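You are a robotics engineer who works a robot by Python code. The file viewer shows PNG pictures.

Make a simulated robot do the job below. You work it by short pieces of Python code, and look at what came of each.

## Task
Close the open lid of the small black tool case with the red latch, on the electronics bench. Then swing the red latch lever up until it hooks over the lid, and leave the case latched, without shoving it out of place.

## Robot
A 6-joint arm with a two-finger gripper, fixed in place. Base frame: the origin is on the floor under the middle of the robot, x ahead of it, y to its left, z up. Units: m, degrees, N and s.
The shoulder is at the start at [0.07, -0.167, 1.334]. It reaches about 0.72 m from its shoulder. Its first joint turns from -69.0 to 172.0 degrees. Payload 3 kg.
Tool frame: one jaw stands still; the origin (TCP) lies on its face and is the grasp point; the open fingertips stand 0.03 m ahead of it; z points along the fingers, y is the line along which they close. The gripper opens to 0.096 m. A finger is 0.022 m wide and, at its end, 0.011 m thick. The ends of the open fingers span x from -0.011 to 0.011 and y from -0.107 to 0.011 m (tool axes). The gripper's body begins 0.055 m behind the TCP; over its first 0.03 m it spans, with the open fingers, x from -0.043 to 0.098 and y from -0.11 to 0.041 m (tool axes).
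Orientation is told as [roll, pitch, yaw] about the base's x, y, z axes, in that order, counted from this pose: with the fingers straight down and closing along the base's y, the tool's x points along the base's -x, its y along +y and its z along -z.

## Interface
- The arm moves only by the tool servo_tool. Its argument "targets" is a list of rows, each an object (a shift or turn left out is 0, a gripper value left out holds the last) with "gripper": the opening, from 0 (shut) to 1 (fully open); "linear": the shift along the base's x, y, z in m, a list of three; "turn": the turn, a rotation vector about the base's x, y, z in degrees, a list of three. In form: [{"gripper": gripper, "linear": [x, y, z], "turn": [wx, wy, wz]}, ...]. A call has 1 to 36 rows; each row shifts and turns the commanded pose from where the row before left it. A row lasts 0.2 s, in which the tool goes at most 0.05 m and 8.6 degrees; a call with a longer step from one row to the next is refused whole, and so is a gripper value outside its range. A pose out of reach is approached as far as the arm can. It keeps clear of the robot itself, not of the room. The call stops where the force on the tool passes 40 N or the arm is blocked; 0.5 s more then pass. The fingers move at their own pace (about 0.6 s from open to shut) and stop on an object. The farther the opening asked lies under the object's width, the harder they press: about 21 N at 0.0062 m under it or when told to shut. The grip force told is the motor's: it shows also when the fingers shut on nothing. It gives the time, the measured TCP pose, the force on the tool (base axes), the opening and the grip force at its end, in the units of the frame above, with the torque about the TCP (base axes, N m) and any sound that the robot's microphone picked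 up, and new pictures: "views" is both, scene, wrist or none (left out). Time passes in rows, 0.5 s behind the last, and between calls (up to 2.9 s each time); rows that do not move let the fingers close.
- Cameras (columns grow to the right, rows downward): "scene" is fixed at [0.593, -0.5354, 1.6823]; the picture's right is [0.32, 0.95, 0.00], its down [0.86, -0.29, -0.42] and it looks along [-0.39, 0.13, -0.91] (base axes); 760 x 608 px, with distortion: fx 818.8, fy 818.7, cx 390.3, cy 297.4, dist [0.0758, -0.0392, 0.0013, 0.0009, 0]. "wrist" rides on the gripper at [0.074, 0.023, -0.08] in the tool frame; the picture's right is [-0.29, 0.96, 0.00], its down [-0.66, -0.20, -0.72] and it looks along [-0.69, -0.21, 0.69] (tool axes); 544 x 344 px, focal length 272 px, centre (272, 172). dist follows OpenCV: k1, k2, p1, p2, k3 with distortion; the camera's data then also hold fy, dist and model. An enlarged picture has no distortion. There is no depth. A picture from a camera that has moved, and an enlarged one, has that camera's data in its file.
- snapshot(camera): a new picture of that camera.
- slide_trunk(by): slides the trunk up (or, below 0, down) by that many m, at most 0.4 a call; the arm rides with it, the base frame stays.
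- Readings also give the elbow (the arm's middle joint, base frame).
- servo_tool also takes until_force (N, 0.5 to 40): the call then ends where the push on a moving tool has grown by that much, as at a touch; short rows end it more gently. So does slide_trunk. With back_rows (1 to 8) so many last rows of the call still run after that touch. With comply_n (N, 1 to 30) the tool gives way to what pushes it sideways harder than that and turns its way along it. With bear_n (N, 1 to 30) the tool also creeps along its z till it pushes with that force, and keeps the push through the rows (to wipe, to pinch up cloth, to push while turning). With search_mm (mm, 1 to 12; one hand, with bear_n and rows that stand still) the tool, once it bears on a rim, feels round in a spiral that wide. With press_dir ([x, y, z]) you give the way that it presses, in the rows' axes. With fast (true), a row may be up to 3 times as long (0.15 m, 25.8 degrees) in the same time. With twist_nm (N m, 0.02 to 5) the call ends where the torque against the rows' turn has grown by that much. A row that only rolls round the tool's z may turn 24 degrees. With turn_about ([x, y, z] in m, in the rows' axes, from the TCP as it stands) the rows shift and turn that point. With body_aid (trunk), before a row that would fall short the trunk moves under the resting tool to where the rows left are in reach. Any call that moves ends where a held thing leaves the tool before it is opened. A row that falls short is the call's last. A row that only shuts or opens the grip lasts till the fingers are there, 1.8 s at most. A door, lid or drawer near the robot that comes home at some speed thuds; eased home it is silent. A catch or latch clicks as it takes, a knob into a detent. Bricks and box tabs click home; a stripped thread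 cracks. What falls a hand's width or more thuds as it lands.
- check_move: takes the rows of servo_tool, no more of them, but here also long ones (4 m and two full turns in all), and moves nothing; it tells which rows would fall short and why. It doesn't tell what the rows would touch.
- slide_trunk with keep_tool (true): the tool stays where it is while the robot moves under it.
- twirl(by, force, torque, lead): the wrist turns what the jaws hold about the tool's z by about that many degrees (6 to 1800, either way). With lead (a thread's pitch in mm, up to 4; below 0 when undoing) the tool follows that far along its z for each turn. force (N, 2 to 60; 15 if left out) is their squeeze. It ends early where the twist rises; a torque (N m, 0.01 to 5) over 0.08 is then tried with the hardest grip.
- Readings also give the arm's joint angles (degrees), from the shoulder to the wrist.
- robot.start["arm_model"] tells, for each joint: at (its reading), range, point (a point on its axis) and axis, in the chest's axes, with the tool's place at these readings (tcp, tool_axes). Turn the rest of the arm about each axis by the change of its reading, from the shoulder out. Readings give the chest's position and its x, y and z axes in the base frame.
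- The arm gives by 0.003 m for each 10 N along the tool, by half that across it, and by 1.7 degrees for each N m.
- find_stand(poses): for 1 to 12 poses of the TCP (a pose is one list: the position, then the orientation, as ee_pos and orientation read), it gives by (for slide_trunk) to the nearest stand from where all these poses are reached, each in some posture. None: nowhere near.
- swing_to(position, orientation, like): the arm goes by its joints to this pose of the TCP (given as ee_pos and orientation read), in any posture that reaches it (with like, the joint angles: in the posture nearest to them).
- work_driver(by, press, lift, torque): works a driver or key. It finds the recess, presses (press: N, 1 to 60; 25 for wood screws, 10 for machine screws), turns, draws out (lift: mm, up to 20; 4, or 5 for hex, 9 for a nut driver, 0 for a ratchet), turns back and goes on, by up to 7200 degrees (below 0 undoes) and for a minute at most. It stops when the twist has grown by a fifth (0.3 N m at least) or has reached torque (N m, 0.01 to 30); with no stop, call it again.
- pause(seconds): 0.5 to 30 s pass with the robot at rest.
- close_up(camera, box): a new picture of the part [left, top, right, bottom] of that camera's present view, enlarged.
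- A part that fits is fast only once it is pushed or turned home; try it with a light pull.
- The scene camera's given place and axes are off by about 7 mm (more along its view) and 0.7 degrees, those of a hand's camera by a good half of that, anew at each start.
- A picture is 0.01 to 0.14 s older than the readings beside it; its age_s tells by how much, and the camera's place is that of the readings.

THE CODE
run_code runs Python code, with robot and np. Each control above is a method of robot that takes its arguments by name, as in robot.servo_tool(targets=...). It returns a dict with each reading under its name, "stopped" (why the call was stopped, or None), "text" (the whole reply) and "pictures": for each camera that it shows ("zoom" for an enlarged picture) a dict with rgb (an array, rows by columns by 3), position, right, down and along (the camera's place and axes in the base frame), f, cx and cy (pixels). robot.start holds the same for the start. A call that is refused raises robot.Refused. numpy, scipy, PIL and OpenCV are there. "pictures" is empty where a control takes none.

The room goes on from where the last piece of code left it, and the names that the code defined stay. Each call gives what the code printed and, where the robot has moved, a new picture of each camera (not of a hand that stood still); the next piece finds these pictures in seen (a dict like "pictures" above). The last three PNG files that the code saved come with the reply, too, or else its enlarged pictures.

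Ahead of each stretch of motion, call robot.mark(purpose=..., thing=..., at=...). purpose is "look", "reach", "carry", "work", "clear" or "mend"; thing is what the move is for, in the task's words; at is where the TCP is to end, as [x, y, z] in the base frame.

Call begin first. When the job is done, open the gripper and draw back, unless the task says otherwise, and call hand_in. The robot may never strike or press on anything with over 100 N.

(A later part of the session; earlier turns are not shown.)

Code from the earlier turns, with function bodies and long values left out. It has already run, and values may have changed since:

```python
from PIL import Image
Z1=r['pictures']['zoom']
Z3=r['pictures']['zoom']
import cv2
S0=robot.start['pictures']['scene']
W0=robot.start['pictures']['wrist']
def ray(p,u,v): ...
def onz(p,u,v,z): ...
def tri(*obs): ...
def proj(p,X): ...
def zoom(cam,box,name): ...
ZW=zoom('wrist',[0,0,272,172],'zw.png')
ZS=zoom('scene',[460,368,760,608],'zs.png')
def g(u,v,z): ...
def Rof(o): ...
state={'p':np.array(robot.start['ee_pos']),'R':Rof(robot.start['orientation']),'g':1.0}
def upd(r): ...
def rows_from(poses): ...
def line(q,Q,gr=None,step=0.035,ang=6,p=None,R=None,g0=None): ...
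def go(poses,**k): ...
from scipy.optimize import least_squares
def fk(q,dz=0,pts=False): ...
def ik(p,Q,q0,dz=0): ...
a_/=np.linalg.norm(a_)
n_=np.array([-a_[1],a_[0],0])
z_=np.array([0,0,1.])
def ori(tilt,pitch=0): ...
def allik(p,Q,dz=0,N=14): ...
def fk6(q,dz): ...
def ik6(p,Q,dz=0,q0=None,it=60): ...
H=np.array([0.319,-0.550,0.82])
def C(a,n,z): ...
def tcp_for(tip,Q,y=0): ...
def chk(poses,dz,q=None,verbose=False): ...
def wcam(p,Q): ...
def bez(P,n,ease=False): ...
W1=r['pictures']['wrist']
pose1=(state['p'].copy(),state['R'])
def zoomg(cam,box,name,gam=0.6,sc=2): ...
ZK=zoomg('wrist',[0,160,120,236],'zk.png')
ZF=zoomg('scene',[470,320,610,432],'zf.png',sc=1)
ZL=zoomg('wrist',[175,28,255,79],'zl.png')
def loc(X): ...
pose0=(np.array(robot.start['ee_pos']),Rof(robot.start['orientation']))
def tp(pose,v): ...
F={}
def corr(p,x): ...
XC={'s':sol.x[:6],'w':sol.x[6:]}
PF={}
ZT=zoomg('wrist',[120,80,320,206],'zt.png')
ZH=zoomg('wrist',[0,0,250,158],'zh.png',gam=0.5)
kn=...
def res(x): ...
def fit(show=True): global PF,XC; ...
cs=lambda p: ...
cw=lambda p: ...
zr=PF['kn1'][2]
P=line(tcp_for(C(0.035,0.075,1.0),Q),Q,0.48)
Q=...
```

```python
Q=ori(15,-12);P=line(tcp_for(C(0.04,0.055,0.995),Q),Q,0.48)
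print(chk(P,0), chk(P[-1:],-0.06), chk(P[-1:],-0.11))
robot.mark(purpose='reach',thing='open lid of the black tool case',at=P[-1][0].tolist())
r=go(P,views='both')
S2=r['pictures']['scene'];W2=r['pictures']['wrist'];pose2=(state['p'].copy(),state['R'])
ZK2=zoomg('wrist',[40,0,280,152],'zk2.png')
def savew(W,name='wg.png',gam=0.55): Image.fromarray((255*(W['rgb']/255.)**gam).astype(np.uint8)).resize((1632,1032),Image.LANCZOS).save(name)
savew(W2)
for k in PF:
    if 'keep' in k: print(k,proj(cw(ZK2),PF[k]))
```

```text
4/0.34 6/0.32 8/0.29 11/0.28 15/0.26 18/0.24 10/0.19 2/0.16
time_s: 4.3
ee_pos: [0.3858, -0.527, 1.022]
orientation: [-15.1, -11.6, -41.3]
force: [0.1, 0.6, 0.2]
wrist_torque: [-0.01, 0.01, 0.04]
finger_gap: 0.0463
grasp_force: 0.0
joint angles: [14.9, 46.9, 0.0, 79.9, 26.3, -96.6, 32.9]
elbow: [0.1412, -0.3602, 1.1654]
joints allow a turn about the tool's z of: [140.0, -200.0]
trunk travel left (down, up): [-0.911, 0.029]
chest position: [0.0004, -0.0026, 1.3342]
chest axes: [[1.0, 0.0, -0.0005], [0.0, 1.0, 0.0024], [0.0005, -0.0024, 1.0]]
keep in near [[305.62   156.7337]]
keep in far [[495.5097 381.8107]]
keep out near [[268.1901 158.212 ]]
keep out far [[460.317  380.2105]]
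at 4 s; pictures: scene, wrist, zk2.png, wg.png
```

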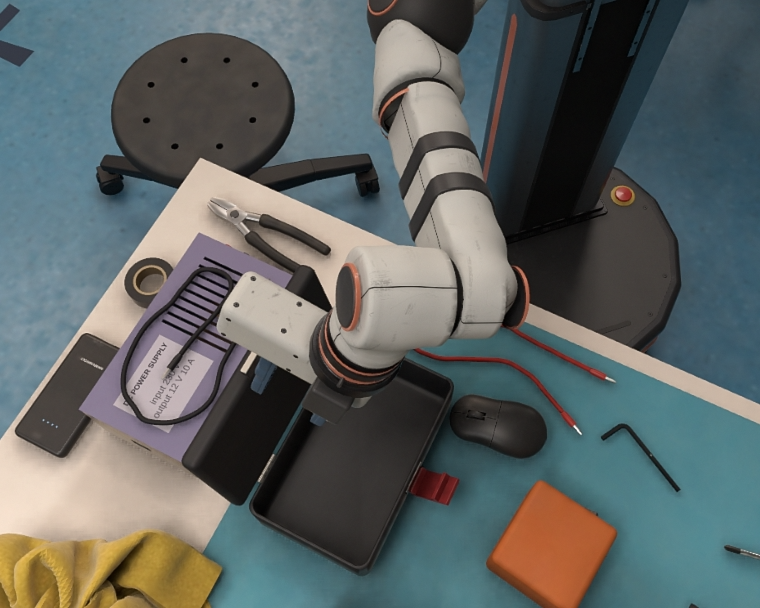

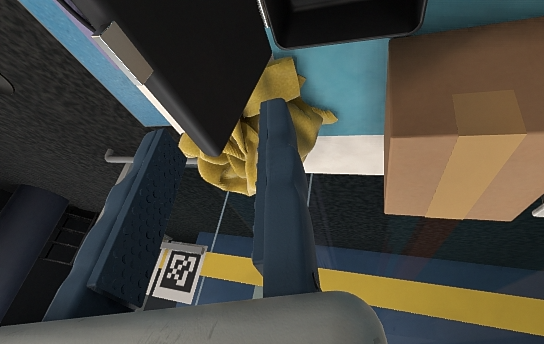

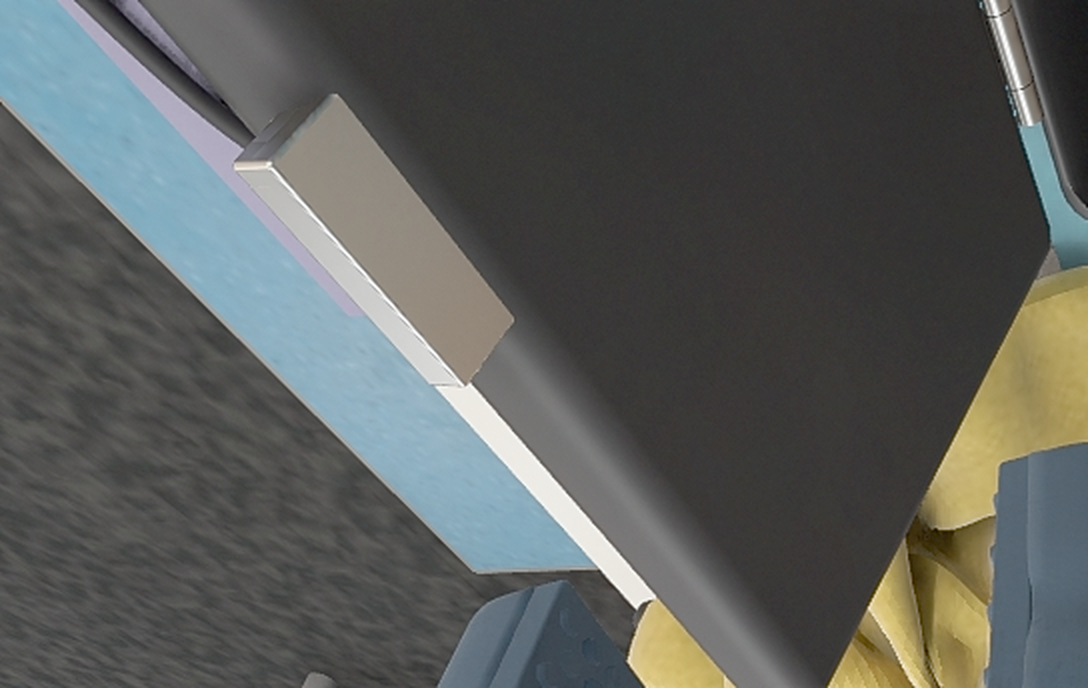

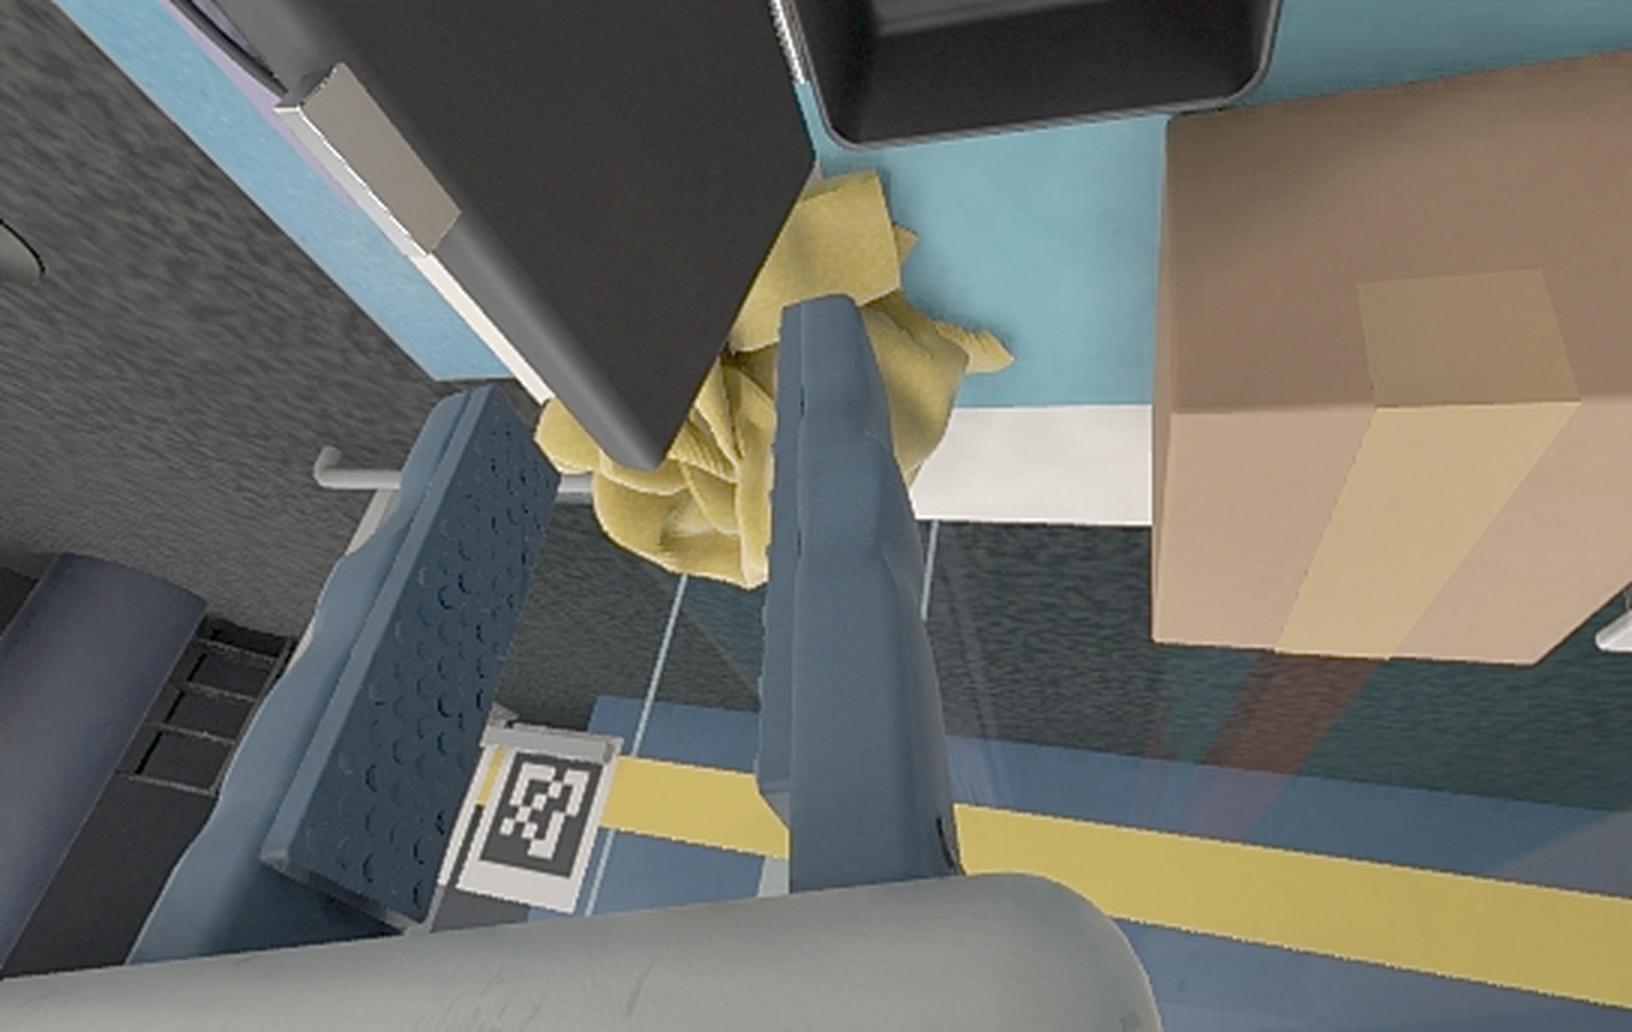

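```python
for k,uv in [('keep in near',(272,165)),('keep in far',(464,386)),('keep out near',(235,165)),('keep out far',(429,383)),('kn3',(1022,88))]:
    F[k]=F[k][:2]+[('w',ZK2,uv)]
F['keep base near']=[('w',ZK,(146,246)),('w',ZK2,(334,93))]
F['keep base far']=[('w',ZK,(424,375)),('w',ZK2,(514,320))]
F['clothtip']=[('w',ZT,(613,511)),('w',W2,(1014/3,359/3))]
F['clothc']=[('w',ZT,(408,455)),('w',W2,(900/3,287/3))]
F['boxtop']=[('w',ZT,(617,637)),('w',W2,(1170/3,412/3))]
kn.append(('w',ZK2,(565,579),pose2,1,0.0463))
fit()
print('psu corner',[ (loc(x) if i==0 else x) for i,x in enumerate(tri((cs(S0),80,409),(cw(ZK2),350,316)))])
zr=PF['kn1'][2]-0.002
for q in [(818,315),(1200,490),(878,1162),(468,940)]: print('rim',loc(onz(cs(Z1),q[0]/2,q[1]/2,zr)))
for q in [(690,92),(280,805),(650,88),(243,772)]: print('lid',loc(onz(cs(Z1),q[0]/2,q[1]/2,PF['keep in near'][2]-0.015)))
```

```text
[ 0.0011 -0.0016 -0.0098 -0.0152 -0.0092 -0.0081  0.0025 -0.0032  0.0072
 -0.0018 -0.0019 -0.0006 -0.0008  0.0008 -0.0008] 52.04306594091203
plate near top [ 0.4195 -0.448   0.8042] [-0.0002  0.1432  0.8042] 0.0
plate far top [ 0.4444 -0.4729  0.8043] [0.0349 0.143  0.8043] 0.0
tip near [ 0.4522 -0.419   0.8291] [0.0026 0.1868 0.8291] 0.0001
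tip far [ 0.4725 -0.4394  0.8291] [0.0314 0.1866 0.8291] 0.0002
tipo near [ 0.4539 -0.4174  0.8263] [0.0028 0.1891 0.8263] 0.0002
tipo far [ 0.4745 -0.438   0.8258] [0.0319 0.189  0.8258] 0.0002
hook near [ 0.4426 -0.429   0.8257] [0.0028 0.1729 0.8257] 0.0002
hook far [ 0.4634 -0.4497  0.8255] [0.0322 0.1729 0.8255] 0.0002
keep in near [ 0.3016 -0.5696  0.9683] [ 0.0014 -0.0262  0.9683] 0.0003
keep in far [ 0.3238 -0.5914  0.9686] [ 0.0325 -0.0261  0.9686] 0.0005
keep out near [ 0.2974 -0.5735  0.9674] [ 0.0012 -0.032   0.9674] 0.0002
keep out far [ 0.3193 -0.5957  0.9676] [ 0.0324 -0.0323  0.9676] 0.0005
hex [ 0.5277 -0.18    0.7563] [-0.1117  0.4099  0.7563] 0.0
sd [ 0.5968 -0.1628  0.761 ] [-0.0747  0.4706  0.761 ] 0.0001
lab0 [ 0.6591 -0.3667  0.8255] [0.1129 0.3695 0.8255] 0.0
lab1 [ 0.6724 -0.3534  0.8242] [0.1131 0.3883 0.8242] 0.0012
lab2 [ 0.6733 -0.3538  0.859 ] [0.114  0.3886 0.859 ] 0.0001
lab3 [ 0.6596 -0.367   0.8594] [0.1135 0.3696 0.8594] 0.0001
lab4 [ 0.6581 -0.3753  0.9659] [0.1183 0.3626 0.9659] 0.0004
lab5 [ 0.6699 -0.3603  0.9665] [0.1162 0.3817 0.9665] 0.0
lab6 [ 0.6706 -0.3607  1.0005] [0.1169 0.3818 1.0005] 0.0004
lab7 [ 0.6571 -0.3743  1.0009] [0.1169 0.3626 1.0009] 0.0006
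kn1 [ 0.2809 -0.5099  0.8238] [-0.0553  0.0018  0.8238] 0.0002
kn2 [ 0.2923 -0.521   0.8242] [-0.0394  0.0018  0.8242] 0.0002
kn3 [ 0.3765 -0.6013  0.8312] [0.0769 0.0039 0.8312] 0.0075
keep base near [ 0.303  -0.5685  0.9565] [ 0.0016 -0.0244  0.9565] 0.0004
keep base far [ 0.3248 -0.5913  0.956 ] [ 0.0331 -0.0252  0.956 ] 0.0002
clothtip [ 0.5792 -0.7448  0.7554] [0.3219 0.0444 0.7554] 0.0003
clothc [ 0.4918 -0.7303  0.7651] [ 0.2496 -0.0068  0.7651] 0.0001
boxtop [ 0.5321 -0.5973  0.8966] [0.1848 0.1162 0.8966] 0.0005
psu corner [array([ 0.1158, -0.2085,  0.8332]), [0.001752396390259361, 0.001752396390259265]]
rim [-0.0942  0.0039  0.8218]
rim [-0.0958  0.1404  0.8218]
rim [0.1304 0.1426 0.8218]
rim [0.1294 0.0042 0.8218]
lid [-0.096  -0.0306  0.9533]
lid [ 0.1303 -0.0263  0.9533]
lid [-0.092  -0.0415  0.9533]
lid [ 0.1274 -0.0395  0.9533]
at 4 s; pictures: none, as the robot has not moved
```

```python
F['kn3']=F['kn3'][:2]+[('w',ZK2,(998,14))];fit(False)
for k in ('kn1','kn3','keep in near','keep in far','keep base far','tipo near','tipo far','hex'):print(k,loc(PF[k]))
Q=ori(12,-12)
p_end=tcp_for(C(0.06,-0.008,0.985),Q)
B=bez([state['p'],tcp_for(C(0.058,0.005,0.995),Q),p_end],4)
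L=line(p_end,Q,step=np.linalg.norm(p_end-state['p'])/3.9)
P=[(b,l[1],None) for b,l in zip(B,L)]
print(chk(P,0))
robot.mark(purpose='reach',thing='open lid of the black tool case',at=(p_end-[0,0,0.06]).tolist())
r=go(P,views='both')
def tipnow(y=0): return loc(tp((state['p'],state['R']),[0,y,0.03]))
print(tipnow(),tipnow(-r['finger_gap']))
HN,HZ=0.002,0.822
def lidpt(a,r_,t,th):
    th=np.radians(th);return C(a,HN+r_*np.cos(th)-t*np.sin(th),HZ+r_*np.sin(th)+t*np.cos(th))
def overlay(W,th,name='wg.png',T=0.019):
    im=cv2.resize((255*(W['rgb']/255.)**0.55).astype(np.uint8),None,fx=2,fy=2,interpolation=cv2.INTER_CUBIC)
    c=cw(W)
    for a in (0.06,0.129):
        q=proj(c,[lidpt(a,*x,th) for x in [(0.06,0),(0.139,0),(0.139,T),(0.06,T)]])*2
        cv2.polylines(im,[q.astype(np.int32)],False,(0,255,0),1)
    Image.fromarray(im).save(name)
overlay(r['pictures']['wrist'],99.5)
```

```text
[ 0.0021 -0.0013 -0.0107 -0.0145 -0.0108 -0.0076  0.0026 -0.0031  0.0075
 -0.0009 -0.0036 -0.0001 -0.0008  0.0008 -0.0008] 24.213844917874916
kn1 [-0.0555  0.0009  0.823 ]
kn3 [0.0741 0.0004 0.8239]
keep in near [ 0.0014 -0.0267  0.9679]
keep in far [ 0.0326 -0.0267  0.9683]
keep base far [ 0.0331 -0.0255  0.9558]
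tipo near [0.0028 0.1887 0.8257]
tipo far [0.032  0.1886 0.8253]
hex [-0.1117  0.4095  0.756 ]
22/0.22 25/0.20 28/0.19 30/0.18
time_s: 5.6
ee_pos: [0.3554, -0.592, 1.0145]
orientation: [-12.8, -11.7, -42.1]
force: [0.2, 0.5, -0.1]
wrist_torque: [-0.02, 0.02, -0.02]
finger_gap: 0.0463
grasp_force: 0.1
joint angles: [10.9, 56.5, 0.0, 70.9, 38.1, -85.3, 28.2]
elbow: [0.1239, -0.388, 1.1965]
joints allow a turn about the tool's z of: [140.0, -200.0]
trunk travel left (down, up): [-0.911, 0.029]
chest position: [0.0008, -0.004, 1.3336]
chest axes: [[1.0, 0.0, -0.0003], [0.0, 1.0, 0.003], [0.0003, -0.003, 1.0]]
[ 0.0616 -0.0106  0.9859] [ 0.0616 -0.0558  0.9959]
at 6 s; pictures: scene, wrist, wg.png
```

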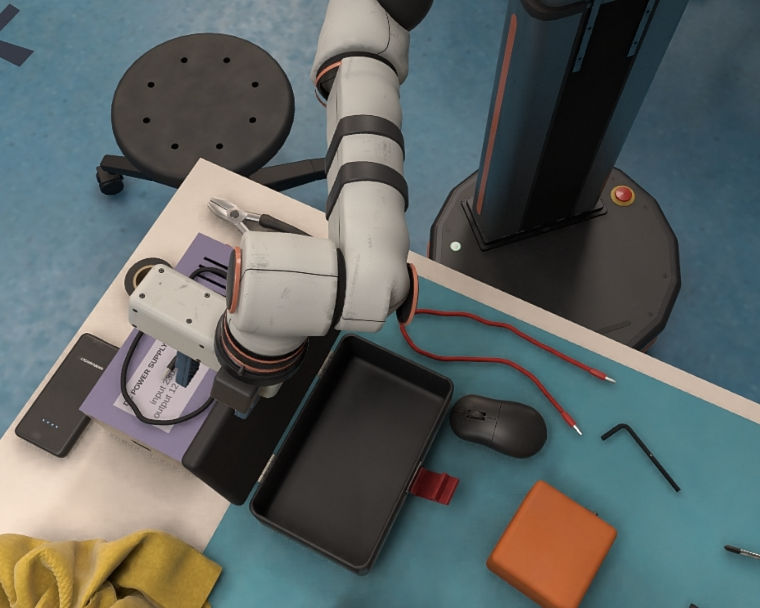

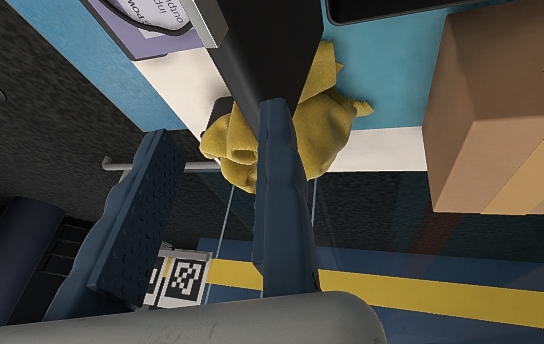

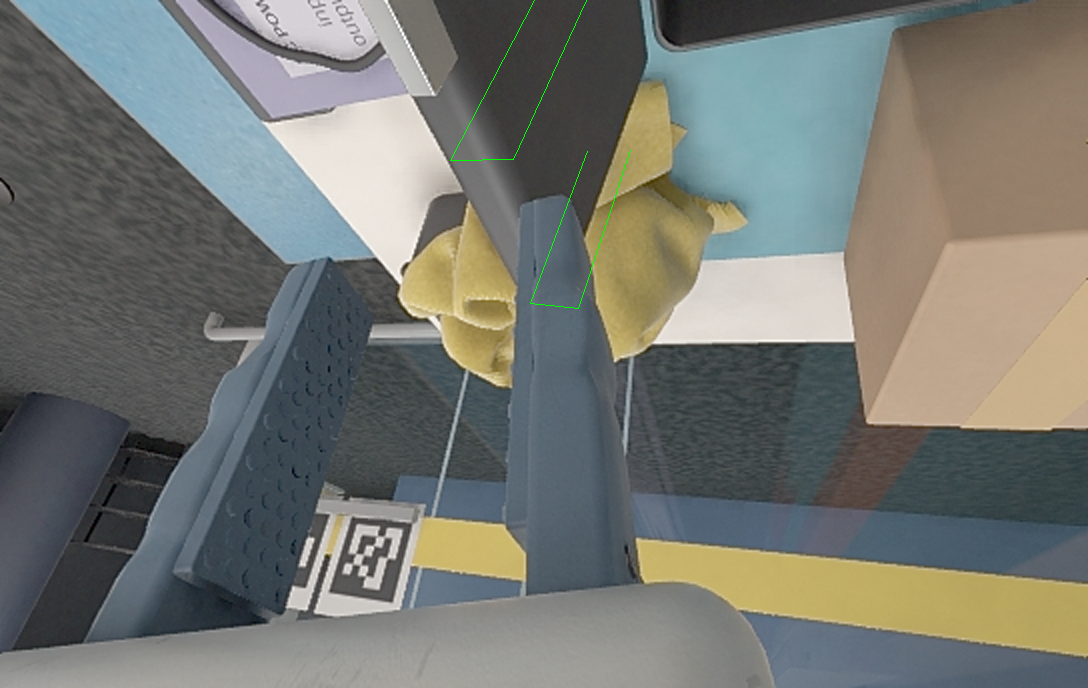

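```python
robot.mark(purpose='reach',thing='open lid of the black tool case',at=(state['p']-[0,0,0.057]).tolist())
r=robot.slide_trunk(by=-0.057,until_force=5);upd(r);print(r['text'])
print(tipnow(),tipnow(-r['finger_gap']))
W=robot.snapshot(camera='wrist')['pictures']['wrist'];overlay(W,99.5)
```

```text
time_s: 9.8
ee_pos: [0.3546, -0.5912, 0.9569]
orientation: [-12.8, -11.7, -42.1]
force: [0.4, 0.9, 0.8]
wrist_torque: [0.01, 0.01, -0.01]
finger_gap: 0.0463
grasp_force: 0.2
joint angles: [11.1, 56.6, 0.0, 70.8, 38.1, -85.4, 28.1]
elbow: [0.1245, -0.3862, 1.1362]
trunk travel left (down, up): [-0.854, 0.086]
chest position: [0.0007, -0.004, 1.2765]
chest axes: [[1.0, 0.0, -0.0003], [0.0, 1.0, 0.0031], [0.0003, -0.0031, 1.0]]
[ 0.0605 -0.0106  0.9283] [ 0.0605 -0.0558  0.9383]
at 10 s; pictures: scene, wrist, wg.png
```

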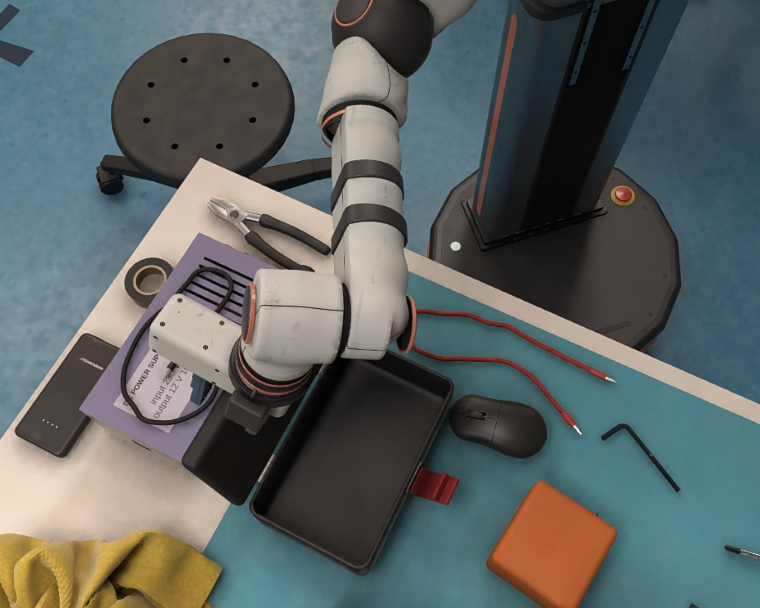

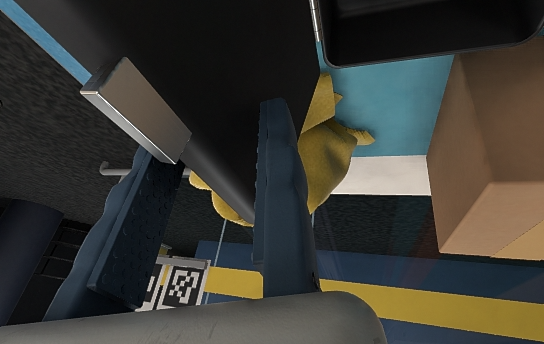

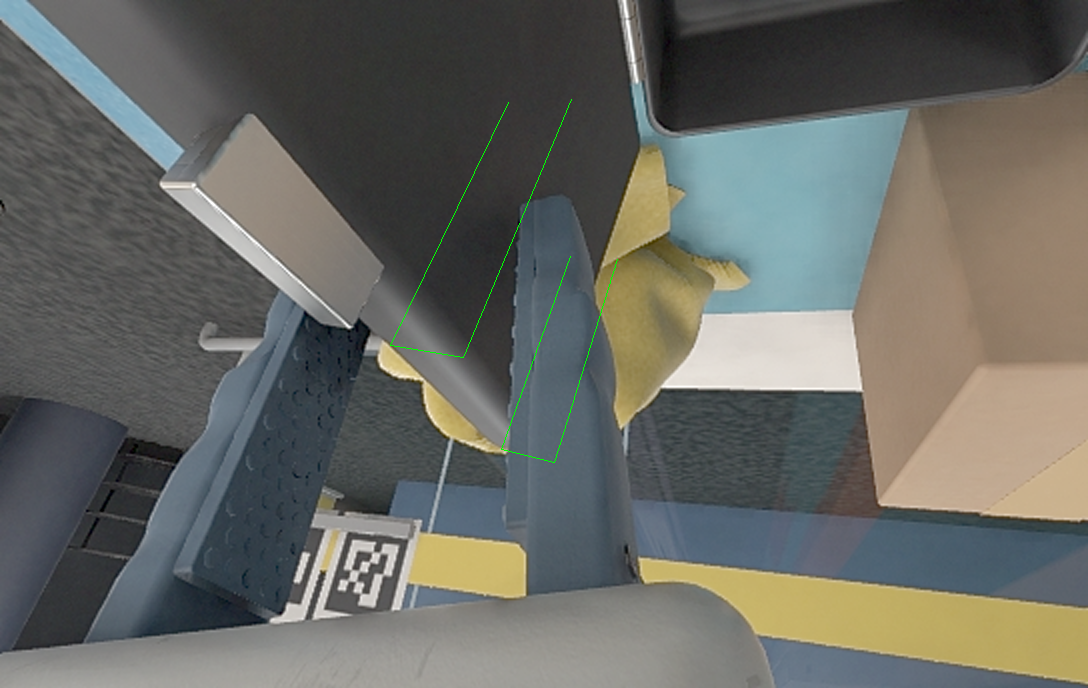

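```python
def cage(th,r_,tilt,pit,G,a=0.06,t=0.019):
    Q=ori(tilt,pit);return tcp_for(lidpt(a,r_,t,th),Q,-G),Q,G/0.096
P=[]
for th in np.linspace(101,48,14):
    P.append(cage(th,np.interp(th,[48,80,105],[0.112,0.116,0.125]),np.interp(th,[48,85,105],[24,14,12.5]),np.interp(th,[48,105],[-18,-12]),0.040))
print(chk(P,-0.057));print(np.array([r_['linear'] for r_ in rows_from(P)]))
robot.mark(purpose='work',thing='lid of the black tool case',at=P[-1][0].tolist())
r=go(P,until_force=6,views='both')
print(tipnow(),tipnow(-r['finger_gap']))
overlay(r['pictures']['wrist'],48)
```

```text
29/0.19 28/0.20 27/0.21 26/0.22 25/0.23 25/0.25 24/0.26 24/0.27 24/0.28 24/0.29 25/0.30 26/0.30 27/0.31 28/0.30
[[ 0.0062  0.0073  0.0025]
 [ 0.006   0.0064  0.001 ]
 [ 0.006   0.0063  0.0003]
 [ 0.0059  0.0063 -0.0003]
 [ 0.0058  0.0062 -0.0009]
 [ 0.0059  0.0062 -0.0021]
 [ 0.0058  0.0062 -0.0019]
 [ 0.0058  0.0061 -0.0023]
 [ 0.0056  0.006  -0.0029]
 [ 0.0055  0.0059 -0.0035]
 [ 0.0053  0.0057 -0.004 ]
 [ 0.0051  0.0055 -0.0045]
 [ 0.0049  0.0053 -0.005 ]
 [ 0.0047  0.005  -0.0055]]
time_s: 15.7
ee_pos: [0.4335, -0.5074, 0.9292]
orientation: [-24.6, -16.7, -37.4]
force: [0.5, 0.7, -0.4]
wrist_torque: [0.02, 0.0, -0.02]
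finger_gap: 0.0396
grasp_force: 0.0
joint angles: [27.5, 28.5, 0.0, 61.5, -4.2, -87.9, 28.0]
elbow: [0.204, -0.2926, 1.0851]
joints allow a turn about the tool's z of: [140.0, -200.0]
trunk travel left (down, up): [-0.854, 0.086]
chest position: [0.0011, -0.0032, 1.2751]
chest axes: [[1.0, 0.0, -0.001], [0.0, 1.0, 0.0024], [0.001, -0.0024, 1.0]]
[0.0608 0.0994 0.9031] [0.0607 0.0631 0.9189]
at 16 s; pictures: scene, wrist, wg.png
```

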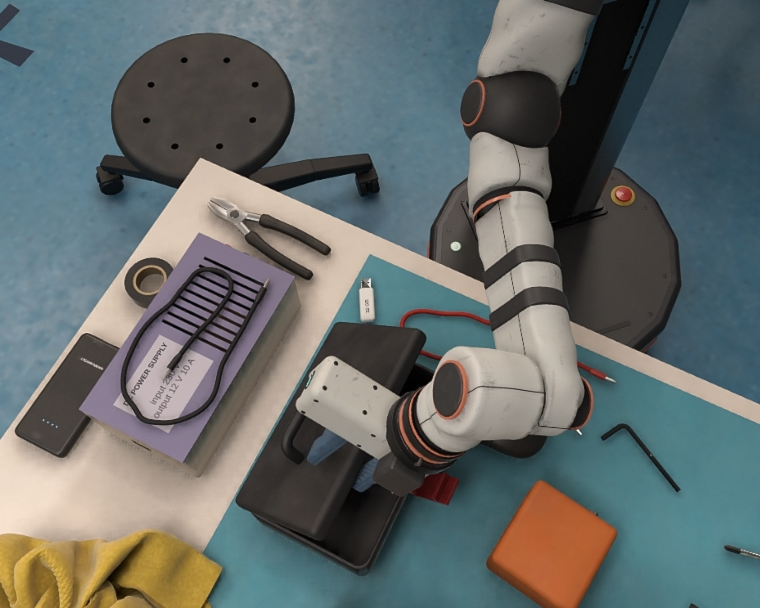

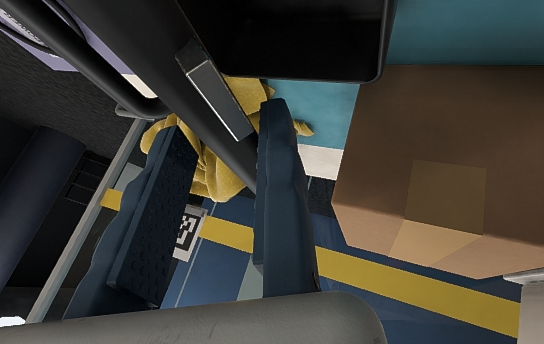

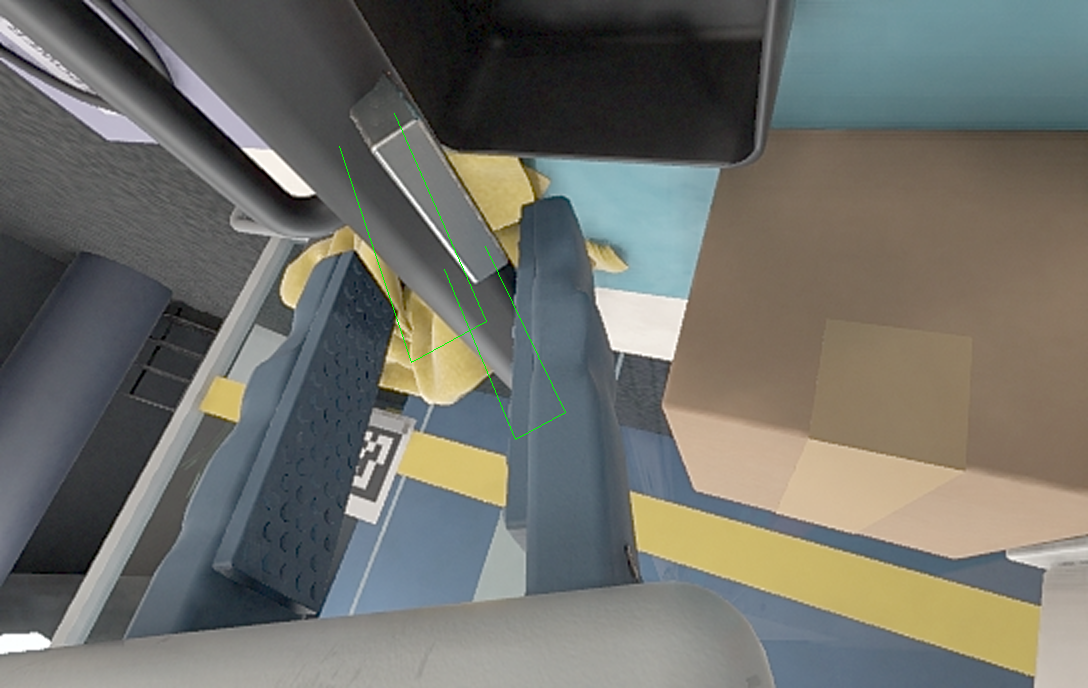

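```python
W4=r['pictures']['wrist'];S4=r['pictures']['scene'];W3=W
def ona(p,u,v,a):
    o,d=ray(p,u,v);return o+d*(a-(o-H)@a_)/(d@a_)
for nm,Wx,uv,a in [('in near',W3,(195,185),0.0014),('out near',W3,(162,183),0.0014),('in far',W3,(350,327),0.0326),('base near',W3,(251,114),0.0014),('base far',W3,(384,268),0.0326),
   ('in near',W4,(416,120),0.0014),('out near',W4,(373,149),0.0014),('in far',W4,(507,262),0.0326),('out far',W4,(474,281),0.0326),('base near',W4,(386,74),0.0014)]:
    X=loc(ona(cw(Wx),uv[0]/2,uv[1]/2,a));d=X[1:]-[HN,HZ];print(nm,X,np.hypot(*d).round(4),np.degrees(np.arctan2(d[1],d[0])).round(1))
Z4=zoomg('wrist',[160,0,420,164],'z4.png',gam=0.45)
ZS4=zoomg('scene',[220,380,480,588],'zs4.png',gam=0.5)
```

```text
in near [ 0.0014 -0.0258  0.9683] 0.1489 100.7
out near [ 0.0014 -0.0318  0.9671] 0.149 103.1
in far [ 0.0326 -0.0264  0.9683] 0.149 101.0
base near [ 0.0014 -0.0235  0.9568] 0.1372 100.7
base far [ 0.0326 -0.0239  0.9566] 0.1371 100.9
in near [0.0014 0.1115 0.9257] 0.1508 43.4
out near [0.0014 0.1075 0.93  ] 0.151 45.7
in far [0.0326 0.1108 0.9252] 0.1499 43.5
out far [0.0326 0.1062 0.9295] 0.1497 45.9
base near [0.0014 0.1037 0.9185] 0.1402 43.5
at 16 s; pictures: z4.png, zs4.png
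```

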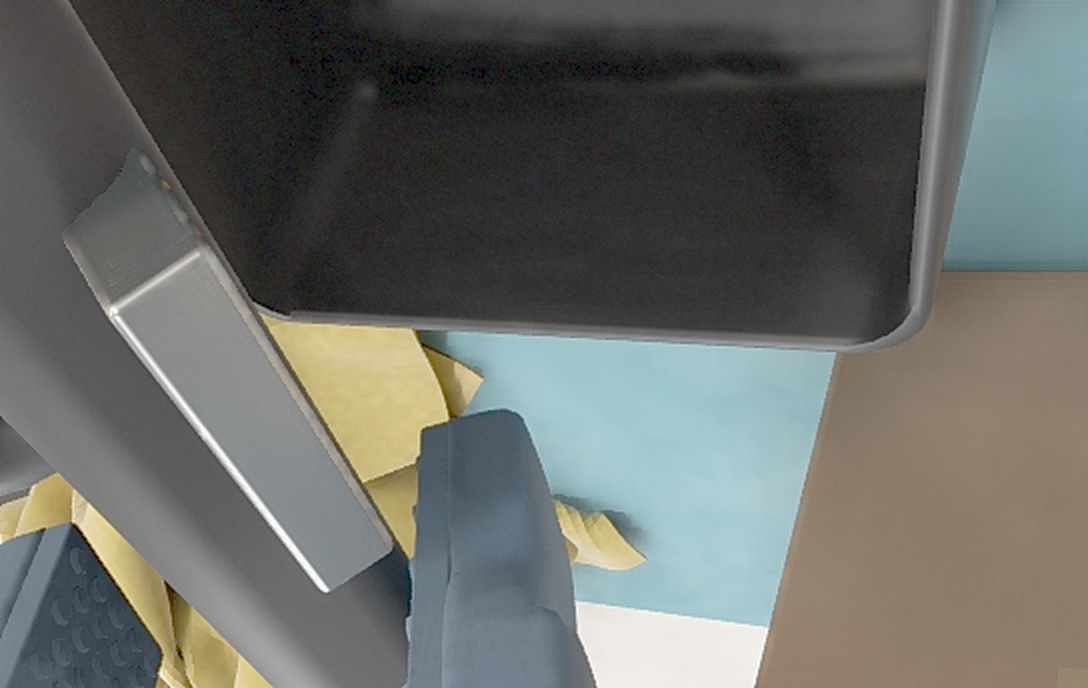

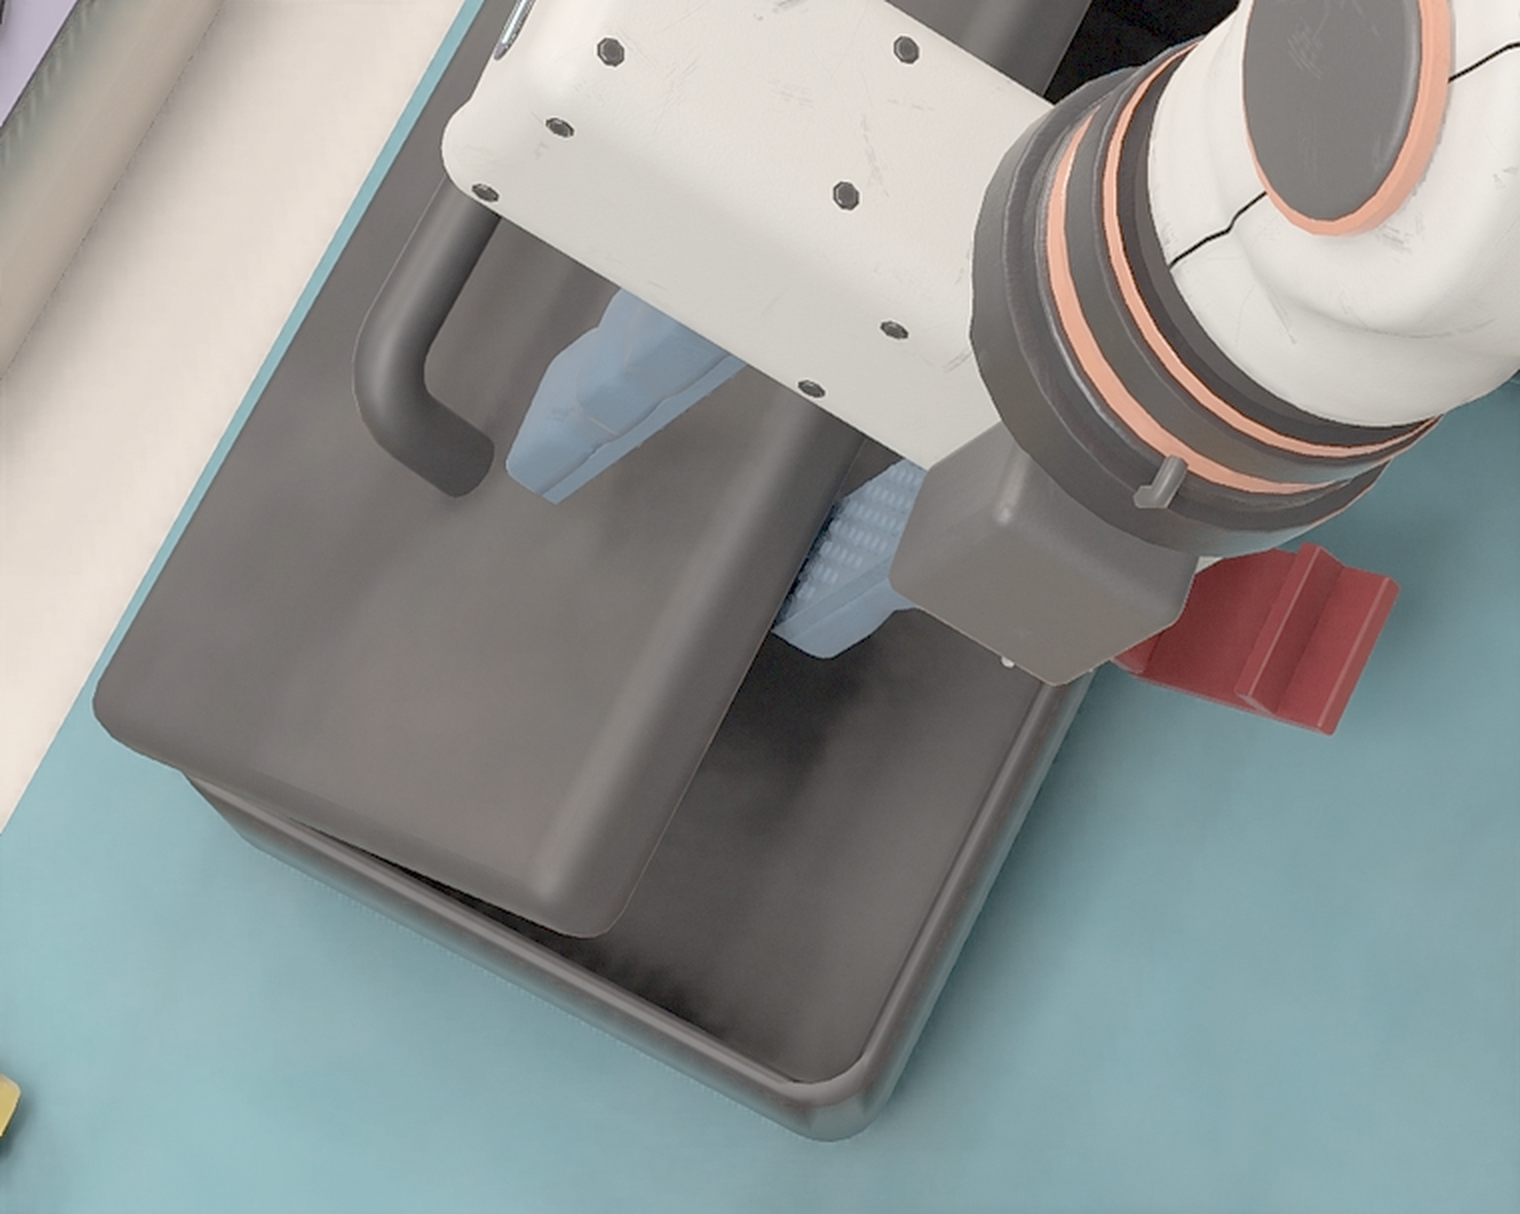

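```python
HN=0.0035
def ride(th,D,tilt,pit,a=0.06,g=None):
    Q=ori(tilt,pit);up=n_*np.sin(np.radians(tilt))+z_*np.cos(np.radians(tilt))
    return tcp_for(lidpt(a,0.138,0,th)-D*up,Q),Q,g
for pe,te in ((-20,30),(-24,30),(-27,30),(-27,35),(-30,35)):
    P=[ride(th,np.interp(th,[4,14,42],[0.004,0.011,0.0134]),np.interp(th,[15,42],[te,24]),np.interp(th,[10,42],[pe,-18])) for th in np.linspace(39,4,11)]
    print(pe,te,chk(P,-0.058));print('   low',chk(P,-0.12))
    print(robot.check_move(targets=rows_from(P))['text'])
for pit in (-15,-20,-25):
  for t in (0,10,20):
    print(pit,t,[chk([(tcp_for(C(0.017,n,z),ori(t,pit)),ori(t,pit),None) for n,z in ((0.195,0.81),(0.16,0.83))],dz) for dz in (-0.058,-0.12)])
# rim: front outer edge seen from several cameras
def plane_line(c,uv):
    o,d=ray(c,*uv);return np.array([(o-H)@n_,o[2]]),np.array([d@n_,d[2]])
A=[];b=[]
for c,uv in [(cw(Z4),(923,100)),(cs(ZS4),(950,845)),(cw(ZL),(180,350))]:
    o,d=plane_line(c,uv);m=np.array([d[1],-d[0]])/np.hypot(*d);A.append(m);b.append(m@o);print(o,d,o+d*(0.822-o[1])/d[1])
print('rim inner edge',np.linalg.lstsq(np.array(A),np.array(b),rcond=None)[0])
```

```text
-20 30 29/0.30 31/0.29 32/0.28 34/0.26 36/0.24 39/0.22 34/0.19 29/0.16 24/0.13 19/0.09 7/0.02
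   low 17/0.33 19/0.33 20/0.33 22/0.32 23/0.32 25/0.31 27/0.30 28/0.29 30/0.28 31/0.27 33/0.26
every row is in reach
-24 30 29/0.30 31/0.30 33/0.29 35/0.28 37/0.27 39/0.26 40/0.24 37/0.22 34/0.20 31/0.18 27/0.15
   low 18/0.33 19/0.33 21/0.34 22/0.34 24/0.34 26/0.33 28/0.33 30/0.32 31/0.32 33/0.31 34/0.30
every row is in reach
-27 30 29/0.31 31/0.30 33/0.30 35/0.30 37/0.29 40/0.28 42/0.26 41/0.25 39/0.24 37/0.22 33/0.20
   low 18/0.33 19/0.34 21/0.34 23/0.35 25/0.35 27/0.35 29/0.35 31/0.35 33/0.35 34/0.34 35/0.33
every row is in reach
-27 35 29/0.30 31/0.30 33/0.29 35/0.28 38/0.27 40/0.25 37/0.23 33/0.20 31/0.19 27/0.16 22/0.13
   low 18/0.33 19/0.34 21/0.34 23/0.34 25/0.34 27/0.34 29/0.33 31/0.32 33/0.32 35/0.31 36/0.30
every row is in reach
-30 35 29/0.31 31/0.31 34/0.30 36/0.30 38/0.28 41/0.27 41/0.25 38/0.23 36/0.23 33/0.21 29/0.18
   low 18/0.33 20/0.34 22/0.35 24/0.35 26/0.35 28/0.35 30/0.35 33/0.34 35/0.34 36/0.34 38/0.32
every row is in reach
-15 0 ['42/0.34 38/0.36', '29/0.38 27/0.34']
-15 10 ['40/0.29 34/0.34', '26/0.37 22/0.36']
-15 20 ['34/0.19 34/0.29', '26/0.32 20/0.36']
-20 0 ['45/0.39 42/0.40', '33/0.40 31/0.34']
-20 10 ['40/0.34 38/0.39', '29/0.40 25/0.38']
-20 20 ['36/0.26 36/0.34', '28/0.37 23/0.40']
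-25 0 ['44/0.43 47/0.43', '37/0.42 35/0.35']
-25 10 ['39/0.38 42/0.42', '33/0.43 29/0.40']
-25 20 ['35/0.31 40/0.38', '31/0.40 27/0.42']
[0.1524 0.9638] [-0.0885 -0.7675] [0.136 0.822]
[0.2064 1.6926] [-0.0792 -0.9893] [0.1367 0.822 ]
[0.2735 1.0917] [-0.4033 -0.8115] [0.1395 0.822 ]
rim inner edge [0.1356 0.8143]
at 16 s; pictures: scene, wrist
```

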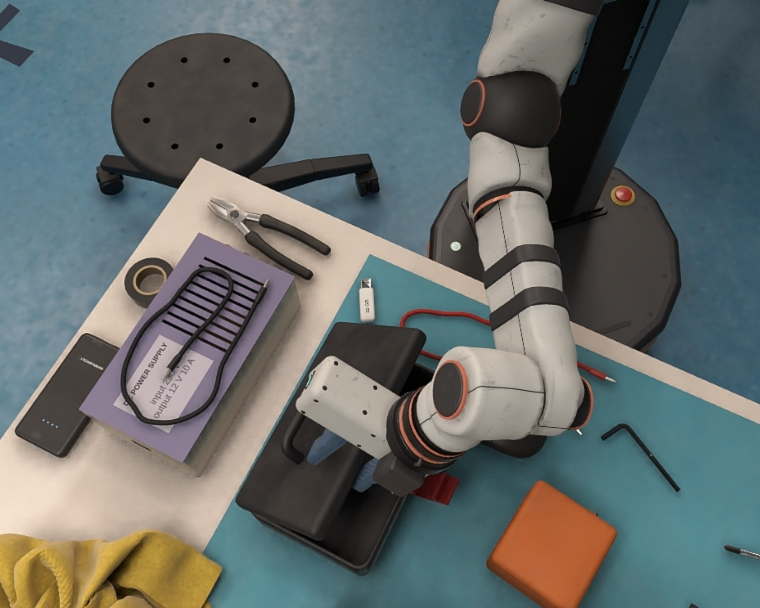

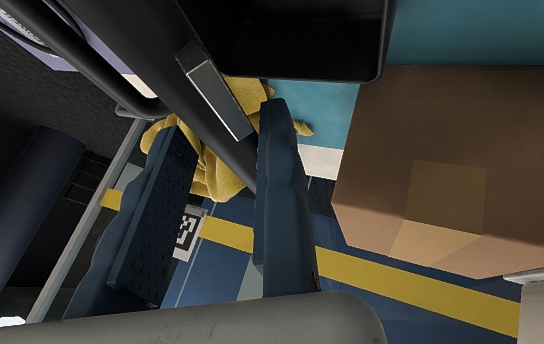

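```python
ths=list(np.linspace(39,9,10))+[6.5,4.5,3.0,2.0]
P=[ride(th,np.interp(th,[2,10,25,42],[-0.0015,0.006,0.011,0.0134]),np.interp(th,[15,42],[30,24]),np.interp(th,[10,42],[-24,-18]),g=np.interp(th,[18,42],[0.054,0.042])/0.096) for th in ths]
p,Q,_=P[-1]
P+=[(p+n_*0.002-z_*0.001,Q,None),(p+n_*0.005-z_*0.002,Q,None),(p+n_*0.010-z_*0.002,Q,None)]
print(chk(P,-0.058))
robot.mark(purpose='work',thing='lid of the black tool case',at=P[-1][0].tolist())
r=go(P,until_force=5,views='both')
print(tipnow(),tipnow(-r['finger_gap']))
W5=r['pictures']['wrist'];overlay(W5,0)
ZS5=zoomg('scene',[220,380,480,588],'zs5.png',gam=0.5)
```

```text
29/0.30 31/0.30 32/0.29 34/0.28 36/0.27 38/0.26 40/0.25 39/0.23 36/0.21 33/0.20 31/0.18 29/0.17 27/0.16 26/0.15 24/0.14 22/0.12 19/0.11
time_s: 20.7
ee_pos: [0.4689, -0.4654, 0.8509]
orientation: [-32.4, -20.3, -32.2]
force: [0.3, -1.4, 0.2]
wrist_torque: [0.0, -0.05, -0.01]
finger_gap: 0.0544
grasp_force: 0.0
joint angles: [40.3, 15.2, 0.0, 23.6, -29.2, -63.7, 41.4]
elbow: [0.2523, -0.2343, 1.1026]
joints allow a turn about the tool's z of: [130.0, -210.0]
trunk travel left (down, up): [-0.854, 0.086]
chest position: [0.0012, -0.0027, 1.2751]
chest axes: [[1.0, 0.0, -0.0011], [0.0, 1.0, 0.002], [0.0011, -0.002, 1.0]]
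[0.0592 0.1518 0.8271] [0.0592 0.1047 0.8545]
at 21 s; pictures: scene, wrist, wg.png, zs5.png
```

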